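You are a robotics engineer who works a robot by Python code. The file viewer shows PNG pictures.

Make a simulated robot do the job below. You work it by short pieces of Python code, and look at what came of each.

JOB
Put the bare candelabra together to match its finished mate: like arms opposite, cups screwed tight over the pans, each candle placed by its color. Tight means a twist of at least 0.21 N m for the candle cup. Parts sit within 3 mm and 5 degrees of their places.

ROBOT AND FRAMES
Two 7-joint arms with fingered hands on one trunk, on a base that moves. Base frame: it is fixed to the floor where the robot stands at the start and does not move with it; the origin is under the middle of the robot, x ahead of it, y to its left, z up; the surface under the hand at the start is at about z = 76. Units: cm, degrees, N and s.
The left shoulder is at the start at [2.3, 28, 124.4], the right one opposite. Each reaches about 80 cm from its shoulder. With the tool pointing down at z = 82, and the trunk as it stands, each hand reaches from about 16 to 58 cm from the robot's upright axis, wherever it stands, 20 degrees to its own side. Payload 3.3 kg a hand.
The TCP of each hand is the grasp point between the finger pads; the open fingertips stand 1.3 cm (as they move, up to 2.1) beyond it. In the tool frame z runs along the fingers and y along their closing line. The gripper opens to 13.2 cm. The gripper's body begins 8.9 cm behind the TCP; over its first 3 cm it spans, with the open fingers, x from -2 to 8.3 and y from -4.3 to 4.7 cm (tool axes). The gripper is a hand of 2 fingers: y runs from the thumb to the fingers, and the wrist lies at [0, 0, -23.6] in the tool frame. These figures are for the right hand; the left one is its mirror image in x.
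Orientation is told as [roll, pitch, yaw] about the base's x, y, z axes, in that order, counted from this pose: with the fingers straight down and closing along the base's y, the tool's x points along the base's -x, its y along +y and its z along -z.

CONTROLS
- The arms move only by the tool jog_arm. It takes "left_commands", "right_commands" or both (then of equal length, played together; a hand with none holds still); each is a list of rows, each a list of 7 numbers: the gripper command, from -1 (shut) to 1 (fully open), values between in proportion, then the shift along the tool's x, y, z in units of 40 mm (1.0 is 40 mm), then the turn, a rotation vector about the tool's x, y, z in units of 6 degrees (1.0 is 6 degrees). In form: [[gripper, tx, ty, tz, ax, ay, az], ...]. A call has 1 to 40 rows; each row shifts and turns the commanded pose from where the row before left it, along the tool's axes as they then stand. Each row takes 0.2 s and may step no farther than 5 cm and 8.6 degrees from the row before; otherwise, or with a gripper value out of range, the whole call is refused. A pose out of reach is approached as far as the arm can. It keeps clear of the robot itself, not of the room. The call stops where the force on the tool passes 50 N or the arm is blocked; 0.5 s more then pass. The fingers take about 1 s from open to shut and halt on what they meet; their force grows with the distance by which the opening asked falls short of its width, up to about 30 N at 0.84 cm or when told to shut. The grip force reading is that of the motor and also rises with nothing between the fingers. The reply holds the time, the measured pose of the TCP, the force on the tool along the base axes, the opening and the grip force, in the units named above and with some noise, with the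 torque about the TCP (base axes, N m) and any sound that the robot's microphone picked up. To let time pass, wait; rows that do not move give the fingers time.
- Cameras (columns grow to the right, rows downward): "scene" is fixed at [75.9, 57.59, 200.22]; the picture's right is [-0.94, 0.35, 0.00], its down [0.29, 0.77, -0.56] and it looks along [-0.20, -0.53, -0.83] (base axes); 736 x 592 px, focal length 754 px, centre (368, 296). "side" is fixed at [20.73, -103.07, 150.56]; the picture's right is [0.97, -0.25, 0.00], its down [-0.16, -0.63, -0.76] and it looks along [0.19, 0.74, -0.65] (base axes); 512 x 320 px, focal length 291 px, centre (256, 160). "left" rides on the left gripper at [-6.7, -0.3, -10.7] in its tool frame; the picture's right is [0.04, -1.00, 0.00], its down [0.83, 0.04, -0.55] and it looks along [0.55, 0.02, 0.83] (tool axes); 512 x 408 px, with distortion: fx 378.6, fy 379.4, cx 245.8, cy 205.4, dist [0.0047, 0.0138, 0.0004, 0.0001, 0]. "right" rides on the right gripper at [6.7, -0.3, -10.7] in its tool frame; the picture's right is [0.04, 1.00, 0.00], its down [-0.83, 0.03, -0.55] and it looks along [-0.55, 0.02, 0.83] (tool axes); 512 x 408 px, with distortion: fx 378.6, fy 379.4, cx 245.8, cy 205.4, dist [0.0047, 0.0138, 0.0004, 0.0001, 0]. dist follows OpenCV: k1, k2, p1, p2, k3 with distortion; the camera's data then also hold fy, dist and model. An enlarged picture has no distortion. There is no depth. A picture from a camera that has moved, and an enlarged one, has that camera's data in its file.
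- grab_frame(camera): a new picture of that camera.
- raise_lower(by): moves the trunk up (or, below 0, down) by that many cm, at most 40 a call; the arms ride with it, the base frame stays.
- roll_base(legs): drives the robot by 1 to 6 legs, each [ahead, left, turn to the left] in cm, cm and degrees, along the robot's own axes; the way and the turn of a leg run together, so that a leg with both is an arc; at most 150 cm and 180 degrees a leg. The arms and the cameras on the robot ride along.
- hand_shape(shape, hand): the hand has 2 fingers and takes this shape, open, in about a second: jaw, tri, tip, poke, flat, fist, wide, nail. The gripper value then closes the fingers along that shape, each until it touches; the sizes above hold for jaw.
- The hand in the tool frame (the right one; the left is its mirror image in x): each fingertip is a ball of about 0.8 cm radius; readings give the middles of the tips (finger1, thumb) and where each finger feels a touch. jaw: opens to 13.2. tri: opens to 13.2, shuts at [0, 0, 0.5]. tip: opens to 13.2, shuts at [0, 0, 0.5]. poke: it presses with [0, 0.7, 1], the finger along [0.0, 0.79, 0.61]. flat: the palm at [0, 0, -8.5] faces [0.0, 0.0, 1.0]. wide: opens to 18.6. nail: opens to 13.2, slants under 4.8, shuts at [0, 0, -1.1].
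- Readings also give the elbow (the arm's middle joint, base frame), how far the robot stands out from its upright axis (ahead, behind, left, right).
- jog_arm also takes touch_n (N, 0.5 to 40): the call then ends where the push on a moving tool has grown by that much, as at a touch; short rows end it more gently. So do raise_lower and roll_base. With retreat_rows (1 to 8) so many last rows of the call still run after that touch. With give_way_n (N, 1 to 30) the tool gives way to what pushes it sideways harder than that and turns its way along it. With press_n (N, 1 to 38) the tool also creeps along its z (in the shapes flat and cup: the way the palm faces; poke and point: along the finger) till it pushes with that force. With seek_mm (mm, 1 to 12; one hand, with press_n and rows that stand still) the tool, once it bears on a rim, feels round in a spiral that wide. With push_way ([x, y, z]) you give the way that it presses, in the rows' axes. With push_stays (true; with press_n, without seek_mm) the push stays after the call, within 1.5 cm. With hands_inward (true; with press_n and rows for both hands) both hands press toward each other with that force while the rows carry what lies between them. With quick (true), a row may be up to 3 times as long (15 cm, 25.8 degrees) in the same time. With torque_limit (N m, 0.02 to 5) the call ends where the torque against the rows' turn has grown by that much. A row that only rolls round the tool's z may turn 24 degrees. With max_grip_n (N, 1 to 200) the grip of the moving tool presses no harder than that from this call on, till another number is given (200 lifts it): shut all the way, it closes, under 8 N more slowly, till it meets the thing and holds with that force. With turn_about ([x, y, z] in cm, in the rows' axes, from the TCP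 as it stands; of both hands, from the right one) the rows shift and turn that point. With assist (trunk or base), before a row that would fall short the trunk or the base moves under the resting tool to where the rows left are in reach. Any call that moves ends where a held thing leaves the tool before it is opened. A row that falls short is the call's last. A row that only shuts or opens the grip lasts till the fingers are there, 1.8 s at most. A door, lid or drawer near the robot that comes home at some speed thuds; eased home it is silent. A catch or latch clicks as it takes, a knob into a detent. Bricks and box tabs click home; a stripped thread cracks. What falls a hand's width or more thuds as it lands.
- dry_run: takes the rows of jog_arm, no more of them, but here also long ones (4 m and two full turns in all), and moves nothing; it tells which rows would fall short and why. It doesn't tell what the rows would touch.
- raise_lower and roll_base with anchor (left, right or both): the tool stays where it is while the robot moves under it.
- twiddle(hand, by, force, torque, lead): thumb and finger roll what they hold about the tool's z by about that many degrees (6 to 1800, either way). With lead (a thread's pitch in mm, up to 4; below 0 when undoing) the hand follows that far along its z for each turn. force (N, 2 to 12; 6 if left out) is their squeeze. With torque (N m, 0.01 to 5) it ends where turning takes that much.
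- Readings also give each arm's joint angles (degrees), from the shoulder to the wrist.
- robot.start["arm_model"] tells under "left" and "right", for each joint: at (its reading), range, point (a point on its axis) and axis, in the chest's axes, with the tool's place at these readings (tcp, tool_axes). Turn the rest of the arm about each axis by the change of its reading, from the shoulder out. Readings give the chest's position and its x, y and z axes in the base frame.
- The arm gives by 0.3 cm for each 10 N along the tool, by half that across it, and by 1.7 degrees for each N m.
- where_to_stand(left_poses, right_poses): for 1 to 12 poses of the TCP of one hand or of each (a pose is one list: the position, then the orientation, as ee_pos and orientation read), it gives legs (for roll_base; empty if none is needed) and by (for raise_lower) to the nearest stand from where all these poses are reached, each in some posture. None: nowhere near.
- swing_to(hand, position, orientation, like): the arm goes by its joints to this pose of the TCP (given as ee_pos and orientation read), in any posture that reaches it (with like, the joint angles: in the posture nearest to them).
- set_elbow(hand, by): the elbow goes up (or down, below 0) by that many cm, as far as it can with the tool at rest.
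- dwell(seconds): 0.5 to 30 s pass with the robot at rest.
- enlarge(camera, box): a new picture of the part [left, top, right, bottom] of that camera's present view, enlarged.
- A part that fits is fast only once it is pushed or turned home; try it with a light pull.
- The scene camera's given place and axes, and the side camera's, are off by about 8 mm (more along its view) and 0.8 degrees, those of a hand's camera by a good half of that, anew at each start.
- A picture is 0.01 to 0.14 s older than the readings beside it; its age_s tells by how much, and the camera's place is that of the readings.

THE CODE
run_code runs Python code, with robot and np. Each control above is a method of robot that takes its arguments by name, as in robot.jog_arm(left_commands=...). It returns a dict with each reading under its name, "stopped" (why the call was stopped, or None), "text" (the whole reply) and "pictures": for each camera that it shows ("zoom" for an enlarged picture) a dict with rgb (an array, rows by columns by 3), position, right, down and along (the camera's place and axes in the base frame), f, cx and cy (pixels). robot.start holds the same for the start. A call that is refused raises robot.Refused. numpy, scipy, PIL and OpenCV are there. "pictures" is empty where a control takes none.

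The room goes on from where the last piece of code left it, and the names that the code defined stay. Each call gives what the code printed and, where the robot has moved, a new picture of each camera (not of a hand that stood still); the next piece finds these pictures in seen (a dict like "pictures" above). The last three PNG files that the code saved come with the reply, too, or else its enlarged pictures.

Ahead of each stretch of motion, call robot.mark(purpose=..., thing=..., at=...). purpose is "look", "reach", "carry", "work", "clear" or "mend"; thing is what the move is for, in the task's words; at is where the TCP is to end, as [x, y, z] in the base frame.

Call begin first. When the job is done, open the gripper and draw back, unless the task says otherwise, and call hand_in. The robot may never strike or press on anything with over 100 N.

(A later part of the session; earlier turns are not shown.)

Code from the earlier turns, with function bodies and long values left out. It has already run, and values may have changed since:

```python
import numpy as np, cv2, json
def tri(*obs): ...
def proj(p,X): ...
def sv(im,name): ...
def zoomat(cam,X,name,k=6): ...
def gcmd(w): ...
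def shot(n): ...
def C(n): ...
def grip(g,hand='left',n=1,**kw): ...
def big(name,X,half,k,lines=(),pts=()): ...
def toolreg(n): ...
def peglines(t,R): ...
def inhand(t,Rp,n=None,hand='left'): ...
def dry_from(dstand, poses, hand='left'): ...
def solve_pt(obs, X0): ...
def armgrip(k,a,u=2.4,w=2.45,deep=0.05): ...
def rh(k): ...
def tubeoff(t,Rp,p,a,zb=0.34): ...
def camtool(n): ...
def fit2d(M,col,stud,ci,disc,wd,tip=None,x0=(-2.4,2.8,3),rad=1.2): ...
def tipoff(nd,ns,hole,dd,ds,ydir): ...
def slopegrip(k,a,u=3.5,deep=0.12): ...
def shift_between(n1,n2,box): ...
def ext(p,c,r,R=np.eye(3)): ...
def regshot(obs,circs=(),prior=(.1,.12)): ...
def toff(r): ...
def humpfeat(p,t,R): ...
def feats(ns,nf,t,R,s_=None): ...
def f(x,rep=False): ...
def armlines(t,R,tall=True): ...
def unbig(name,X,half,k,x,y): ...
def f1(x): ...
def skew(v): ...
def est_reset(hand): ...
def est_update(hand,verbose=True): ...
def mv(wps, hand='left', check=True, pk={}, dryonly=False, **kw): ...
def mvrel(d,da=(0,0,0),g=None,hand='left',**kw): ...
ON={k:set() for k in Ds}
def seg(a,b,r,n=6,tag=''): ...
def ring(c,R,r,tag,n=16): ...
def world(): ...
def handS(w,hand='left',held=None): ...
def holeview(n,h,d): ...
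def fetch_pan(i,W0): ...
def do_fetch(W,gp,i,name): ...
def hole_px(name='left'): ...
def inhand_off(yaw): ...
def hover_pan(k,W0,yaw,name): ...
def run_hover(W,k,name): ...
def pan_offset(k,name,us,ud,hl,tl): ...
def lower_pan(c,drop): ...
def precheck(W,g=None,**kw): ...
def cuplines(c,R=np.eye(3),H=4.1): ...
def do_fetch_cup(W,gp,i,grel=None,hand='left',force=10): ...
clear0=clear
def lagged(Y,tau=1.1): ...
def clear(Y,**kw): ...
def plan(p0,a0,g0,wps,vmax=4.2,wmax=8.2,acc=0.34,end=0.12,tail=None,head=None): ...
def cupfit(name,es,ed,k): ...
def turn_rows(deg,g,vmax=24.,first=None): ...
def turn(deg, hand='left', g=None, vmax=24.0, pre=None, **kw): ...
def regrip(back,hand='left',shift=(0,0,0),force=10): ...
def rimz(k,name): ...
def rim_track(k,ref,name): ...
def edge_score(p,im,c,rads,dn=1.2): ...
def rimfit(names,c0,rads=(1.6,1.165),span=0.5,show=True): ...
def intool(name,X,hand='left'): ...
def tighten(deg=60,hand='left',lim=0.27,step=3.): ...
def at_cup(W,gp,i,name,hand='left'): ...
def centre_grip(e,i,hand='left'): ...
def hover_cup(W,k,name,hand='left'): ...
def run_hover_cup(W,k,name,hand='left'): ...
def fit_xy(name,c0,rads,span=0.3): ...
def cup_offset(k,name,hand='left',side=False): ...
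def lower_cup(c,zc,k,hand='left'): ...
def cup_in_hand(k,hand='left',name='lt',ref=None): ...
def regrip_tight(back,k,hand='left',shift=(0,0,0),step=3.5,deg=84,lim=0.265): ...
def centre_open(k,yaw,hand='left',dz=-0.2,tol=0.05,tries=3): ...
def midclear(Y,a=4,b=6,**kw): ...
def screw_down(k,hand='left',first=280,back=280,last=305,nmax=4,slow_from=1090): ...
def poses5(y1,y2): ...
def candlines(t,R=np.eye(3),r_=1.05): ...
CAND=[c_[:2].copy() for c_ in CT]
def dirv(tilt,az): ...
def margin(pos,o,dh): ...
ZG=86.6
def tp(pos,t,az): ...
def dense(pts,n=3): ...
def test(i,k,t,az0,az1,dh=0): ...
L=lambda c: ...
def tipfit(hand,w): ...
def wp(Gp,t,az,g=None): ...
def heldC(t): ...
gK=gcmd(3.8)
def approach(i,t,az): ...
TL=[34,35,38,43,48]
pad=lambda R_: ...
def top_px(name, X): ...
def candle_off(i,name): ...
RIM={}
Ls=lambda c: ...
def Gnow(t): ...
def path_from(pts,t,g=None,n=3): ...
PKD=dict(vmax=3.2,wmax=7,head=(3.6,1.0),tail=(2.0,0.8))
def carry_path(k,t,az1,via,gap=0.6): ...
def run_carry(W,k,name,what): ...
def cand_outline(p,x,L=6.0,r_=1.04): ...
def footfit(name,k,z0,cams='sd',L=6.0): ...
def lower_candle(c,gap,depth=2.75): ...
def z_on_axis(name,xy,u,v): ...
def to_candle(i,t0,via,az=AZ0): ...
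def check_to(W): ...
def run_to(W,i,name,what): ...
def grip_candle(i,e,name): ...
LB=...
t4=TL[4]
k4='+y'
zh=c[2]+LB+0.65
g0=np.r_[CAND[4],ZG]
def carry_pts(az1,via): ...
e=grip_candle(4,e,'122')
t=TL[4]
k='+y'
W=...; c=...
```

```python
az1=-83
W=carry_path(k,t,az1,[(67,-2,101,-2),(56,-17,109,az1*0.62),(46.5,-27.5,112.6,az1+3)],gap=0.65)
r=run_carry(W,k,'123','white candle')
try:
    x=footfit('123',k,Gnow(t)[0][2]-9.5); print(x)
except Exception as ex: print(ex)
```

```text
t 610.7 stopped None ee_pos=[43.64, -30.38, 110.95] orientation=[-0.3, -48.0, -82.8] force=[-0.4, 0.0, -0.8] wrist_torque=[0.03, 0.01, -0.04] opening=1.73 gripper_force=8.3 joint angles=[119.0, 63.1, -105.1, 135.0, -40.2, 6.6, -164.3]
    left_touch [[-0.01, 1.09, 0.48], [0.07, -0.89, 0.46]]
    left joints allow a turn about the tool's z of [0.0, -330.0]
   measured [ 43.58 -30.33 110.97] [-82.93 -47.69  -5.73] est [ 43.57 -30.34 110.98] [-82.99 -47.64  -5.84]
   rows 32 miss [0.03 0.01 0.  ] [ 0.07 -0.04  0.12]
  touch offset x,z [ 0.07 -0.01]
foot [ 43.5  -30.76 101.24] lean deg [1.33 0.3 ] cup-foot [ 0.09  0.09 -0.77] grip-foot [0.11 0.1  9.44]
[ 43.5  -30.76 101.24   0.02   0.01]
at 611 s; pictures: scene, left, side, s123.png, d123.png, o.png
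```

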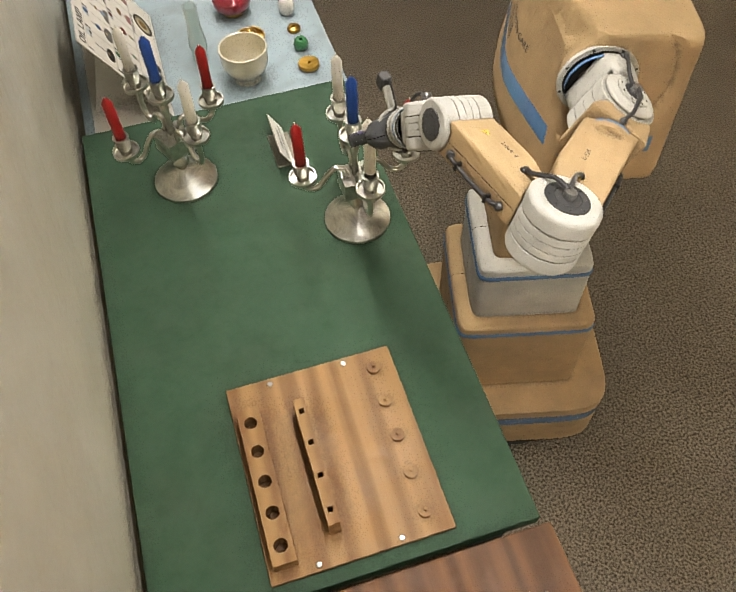

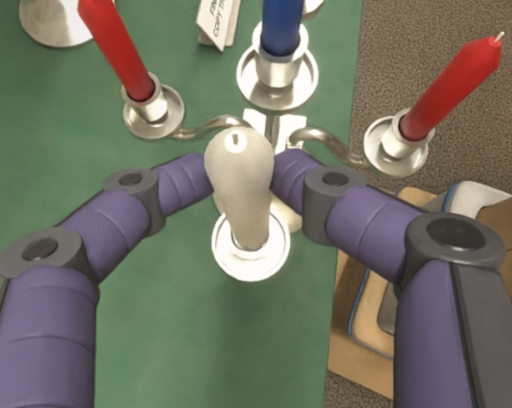

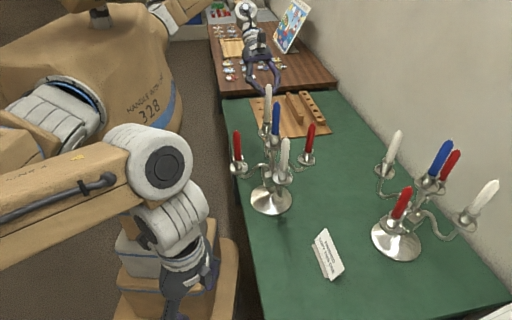

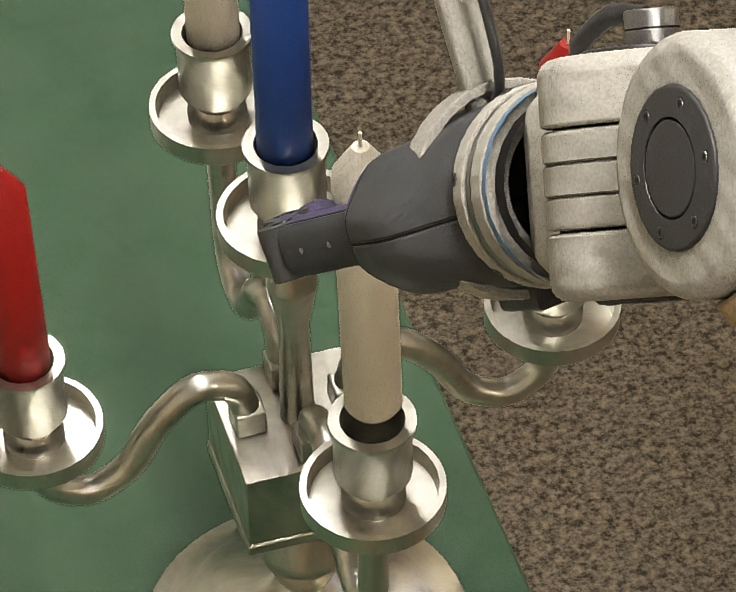

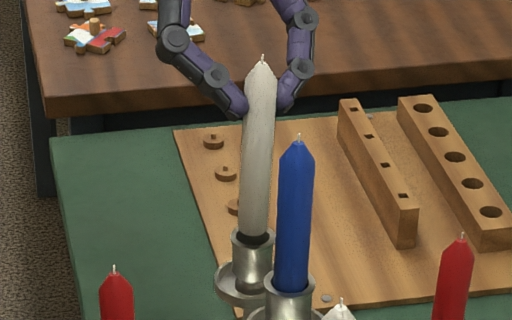

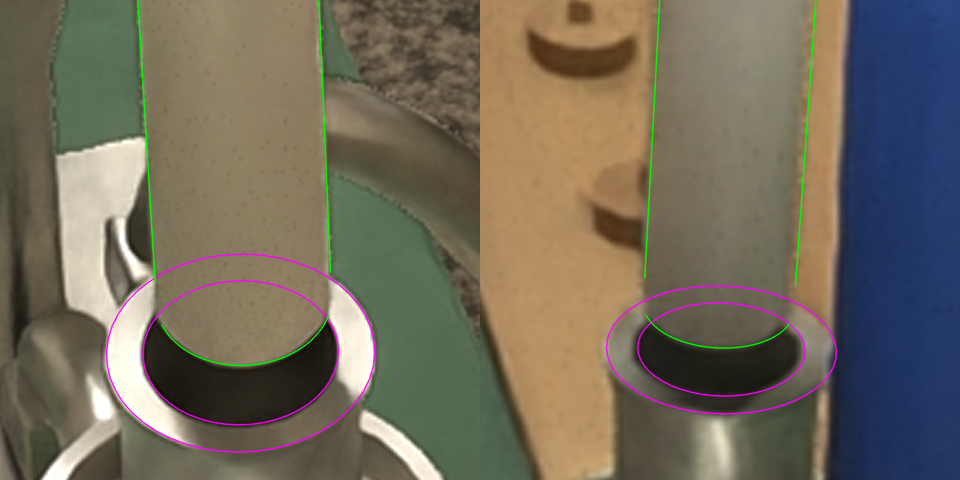

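```python
robot.mark(purpose="carry",thing="white candle",at=[43.65,-30.25,107.6])
d=lower_candle([0.08,0.09],0.77)
zoomat('scene',RIM[k]+[0,0,6],'s124',k=5);zoomat('side',RIM[k]+[0,0,4],'d124',k=4.5)
```

```text
t 614.0 stopped stopped in row 14 (left hand): the force on the tool changed by as much as was asked; the commanded pose now lies on the row's line, as far along as the tool got ee_pos=[43.74, -30.3, 107.65] orientation=[-0.3, -48.0, -82.8] force=[-0.7, -0.4, 1.5] wrist_torque=[0.01, 0.0, -0.01] opening=1.73 gripper_force=8.3 joint angles=[114.8, 63.4, -109.5, 135.1, -36.2, 1.9, -169.7]
    left_touch [[-0.06, 1.16, 0.52], [0.04, -0.89, 0.4]]
    left joints allow a turn about the tool's z of [0.0, -340.0]
    stopped in row 14 (left hand) the force on the tool changed by as much as was asked; the commanded pose now lies on the row's line, as far along as the tool got
   measured [ 43.65 -30.22 107.62] [-82.97 -47.7   -5.7 ] est [ 43.65 -30.24 107.62] [-82.99 -47.64  -5.82]
   rows 14 miss [0.   0.03 0.16] [ 0.02 -0.06  0.13]
  touch offset x,z [ 0.03 -0.01]
   into the cup by 2.587756078072569
at 614 s; pictures: scene, left, side, s124.png, d124.png
```

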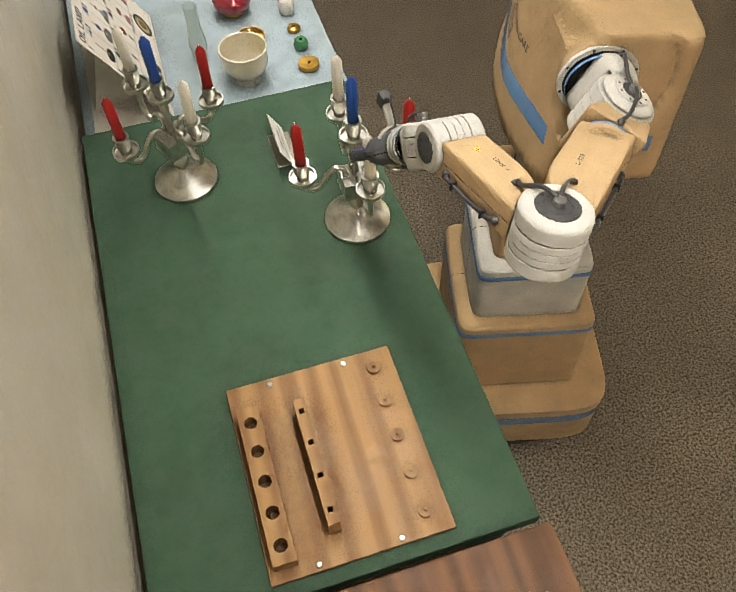

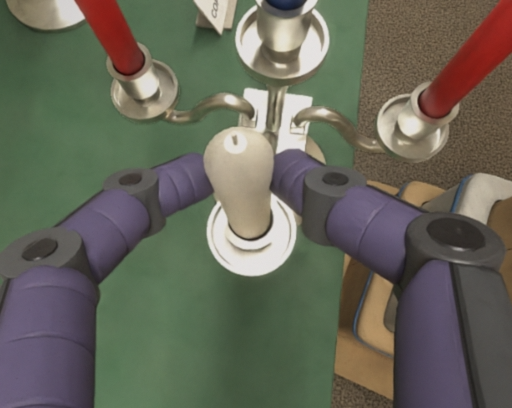

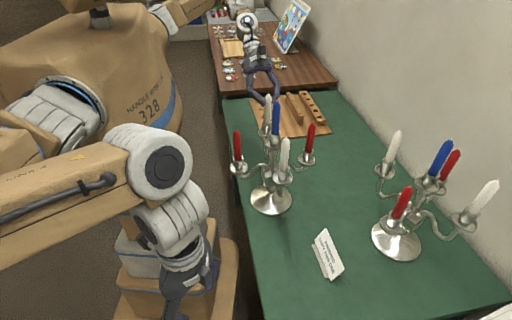

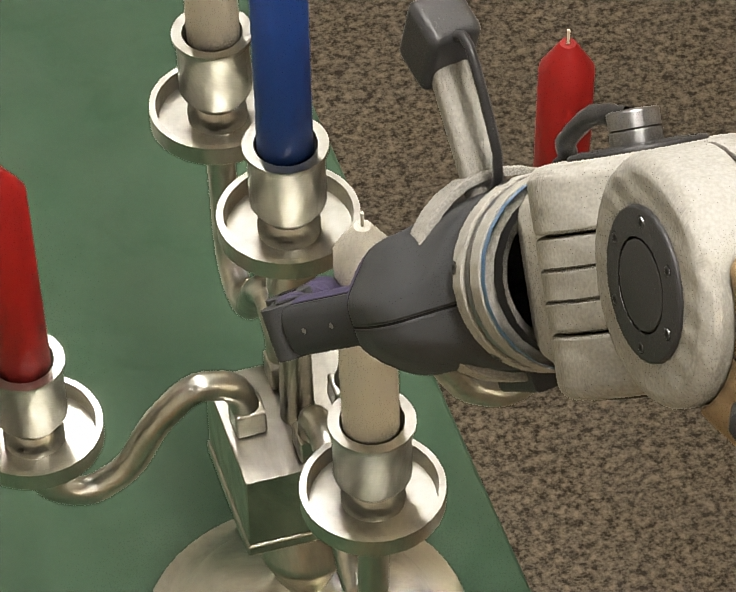

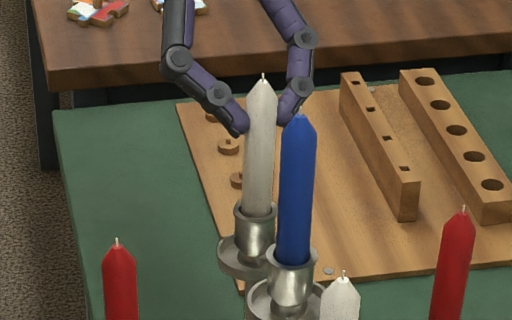

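```python
ON[k].add('candle')
g0,az0=Gnow(t);d0=dirv(t,az0)
W=[wp(g0-2.8*d0,t,az0,gK),wp(g0-6.0*d0,t,az0,gK),wp(np.array([46.5,-18,113.0]),t,-70,gcmd(6)),wp(np.array([49,-8,111.0]),t,-55,gcmd(8))]
Y=check_to(W)
if Y is not None:
    robot.mark(purpose="clear",thing="the finished candelabra",at=[float(x) for x in W[-1][0]])
    grip(gK)
    r=mv(W,pk=dict(vmax=3.0,wmax=7,head=(3.5,1.3),tail=(3,1.5)))
```

```text
17 rows ok
   clearance [('candle+y', (0.72, 'tip', 0.0)), ('cup+y', (6.31, 'tip', 0.0)), ('pan+y', (21.55, 'tip', 16.3))]
   clearance [('candle+y', (3.09, 'tip', 0.0)), ('cup+y', (10.19, 'tip', 0.0))]
t 615.2 stopped None ee_pos=[43.73, -30.33, 107.61] orientation=[-0.3, -48.0, -82.8] force=[0.8, -0.3, 1.2] wrist_torque=[0.05, 0.0, 0.02] opening=3.83 gripper_force=0.1 joint angles=[114.7, 63.4, -109.5, 135.2, -36.2, 1.8, -169.6]
    left_mean force [0.11, 0.02, 0.75]
    right_mean force [-0.13, -0.03, 0.06]
    left joints allow a turn about the tool's z of [0.0, -340.0]
t 619.9 stopped None ee_pos=[48.84, -7.81, 111.19] orientation=[-0.1, -48.1, -55.3] force=[-0.4, 0.3, 0.3] wrist_torque=[-0.02, -0.02, 0.0] opening=7.88 gripper_force=0.0 joint angles=[17.2, 135.6, -43.8, 134.0, 5.4, 19.4, -172.7]
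    left joints allow a turn about the tool's z of [0.0, -340.0]
   measured [ 48.83  -7.73 111.2 ] [-55.29 -39.59 -27.39] est [ 48.82  -7.73 111.25] [-55.02 -39.35 -27.52]
   rows 14 miss [ 0.02 -0.01 -0.1 ] [-0.29 -0.27  0.14]
at 620 s; pictures: scene, left, side
```

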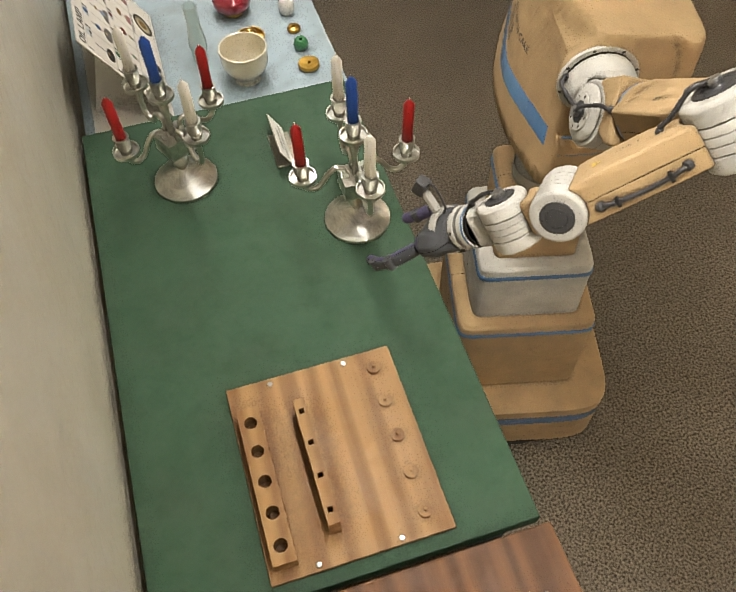

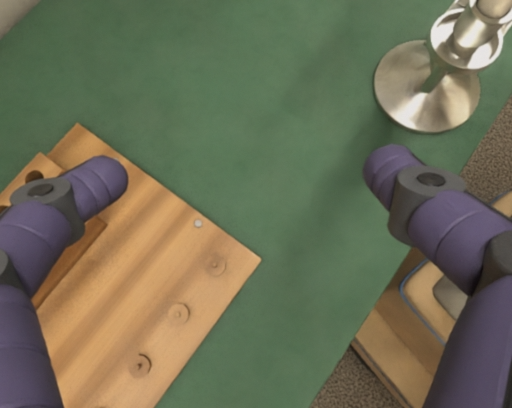

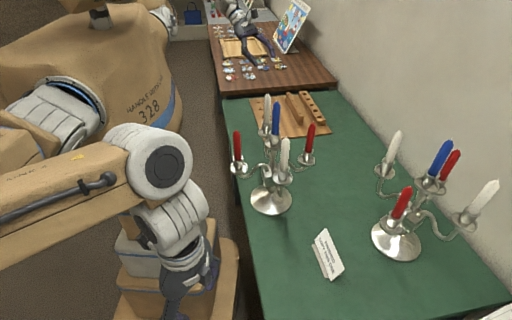

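```python
zoomat('scene',np.array([42.8,-41.4,96.]),'sF',k=2.9)
zoomat('side',np.array([42.8,-41.4,98.]),'dF',k=2.3)
zoomat('scene',np.array([74,-66,96.]),'sM',k=2.9)
```

```text
at 620 s; pictures: sF.png, dF.png, sM.png
```

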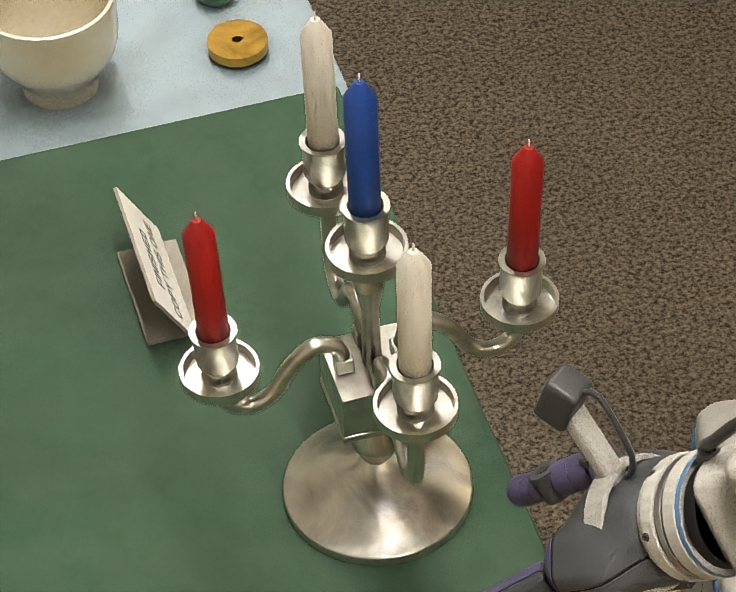

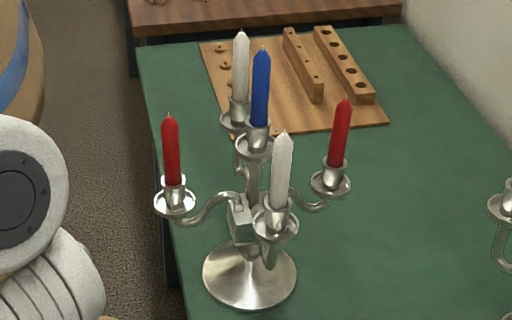

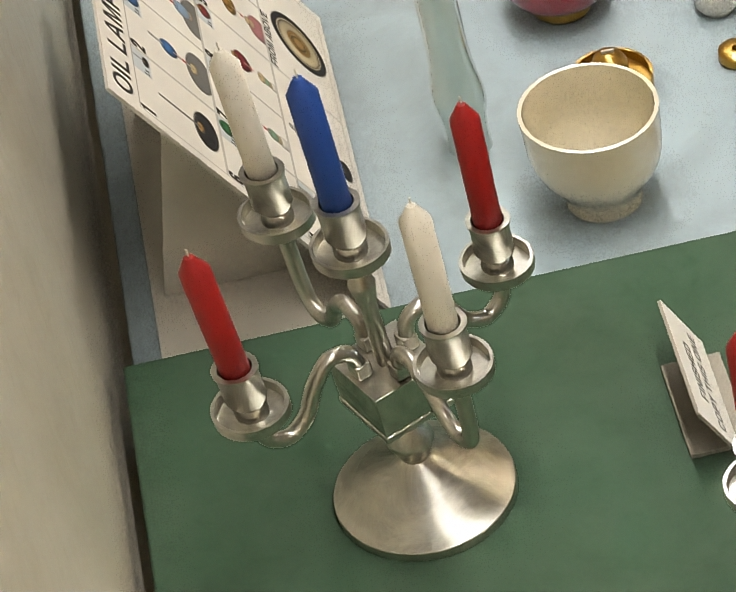

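```python
import cv2
ims=[]
keys=['0','+x','-x','+y','-y']
for cam,p in (('scene','s'),('side','d')):
    row=[]
    for kk in keys:
        X=RIM[kk]+[0,0,10.3]
        zoomat(cam,X-[0,0,1],p+'W'+kk,k=6)
        im=big(p+'W'+kk,X,40,3,[])
        h,w=im.shape[:2]
        im=np.ascontiguousarray(im)
        cv2.drawMarker(im,(w//2,h//2),(0,255,0),cv2.MARKER_CROSS,14,1)
        row.append(im)
    ims.append(np.hstack(row))
sv(np.vstack(ims),'o')
```

```text
at 620 s; pictures: dW+y.png, dW-y.png, o.png
```

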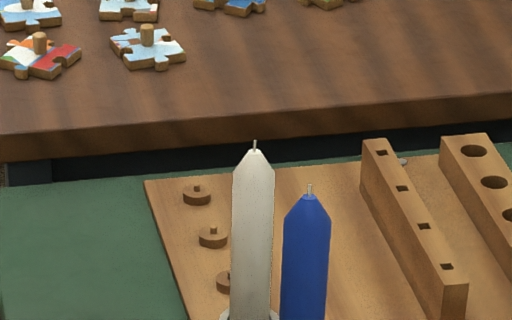

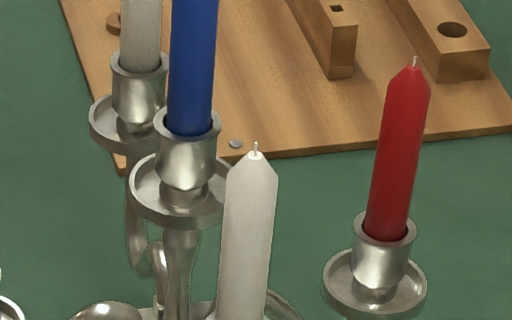

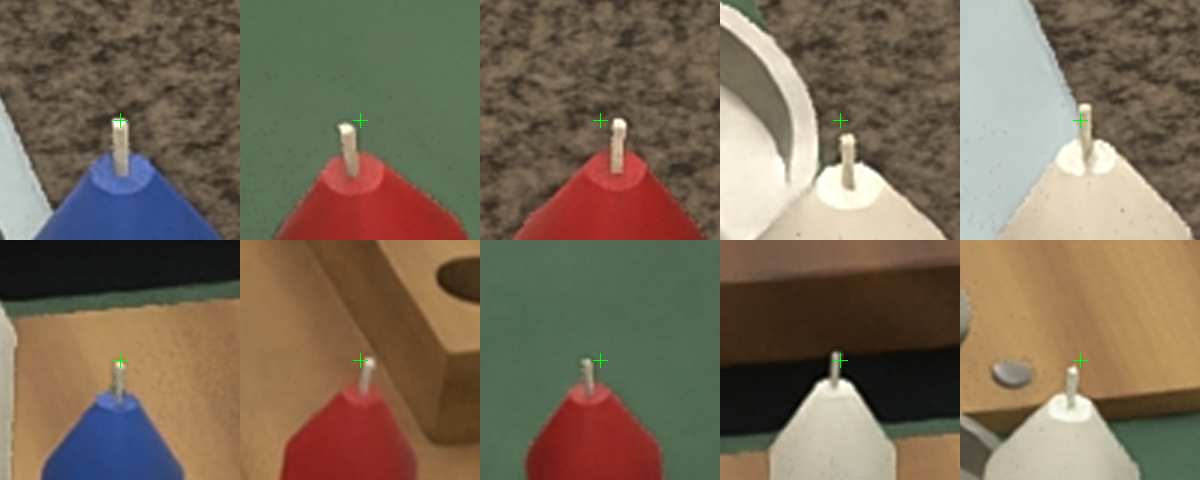

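```python
S={'0':(120,122),'+x':(106,127),'-x':(139,123),'+y':(128,138),'-y':(125,107)}
D={'0':(120,123),'+x':(129,120),'-x':(107,121),'+y':(116,114),'-y':(113,129)}
for kk in keys:
    X=RIM[kk]+[0,0,10.3];obs=[]
    for p,T in (('s',S),('d',D)):
        c_=C(p+'W'+kk);u,v=proj(c_,X);u0,v0=int(u-40),int(v-40)
        obs.append((c_,u0+T[kk][0]/3,v0+T[kk][1]/3))
    x,res=tri(*obs);dv=x-RIM[kk]
    print(kk,np.round(dv,2),'lean deg',round(np.degrees(np.arctan2(np.hypot(*dv[:2]),dv[2])),1),res)
```

```text
0 [-0.01 -0.01 10.3 ] lean deg 0.1 [0.02, 0.02]
+x [ 0.15  0.01 10.3 ] lean deg 0.8 [0.02, 0.02]
-x [-0.2   0.06 10.27] lean deg 1.2 [0.02, 0.02]
+y [ 0.01  0.23 10.29] lean deg 1.3 [0.02, 0.02]
-y [-0.13 -0.16 10.3 ] lean deg 1.2 [0.02, 0.02]
at 620 s; pictures: none, as the robot has not moved
```

Request:
hand_in()

```text
Handed in.
```

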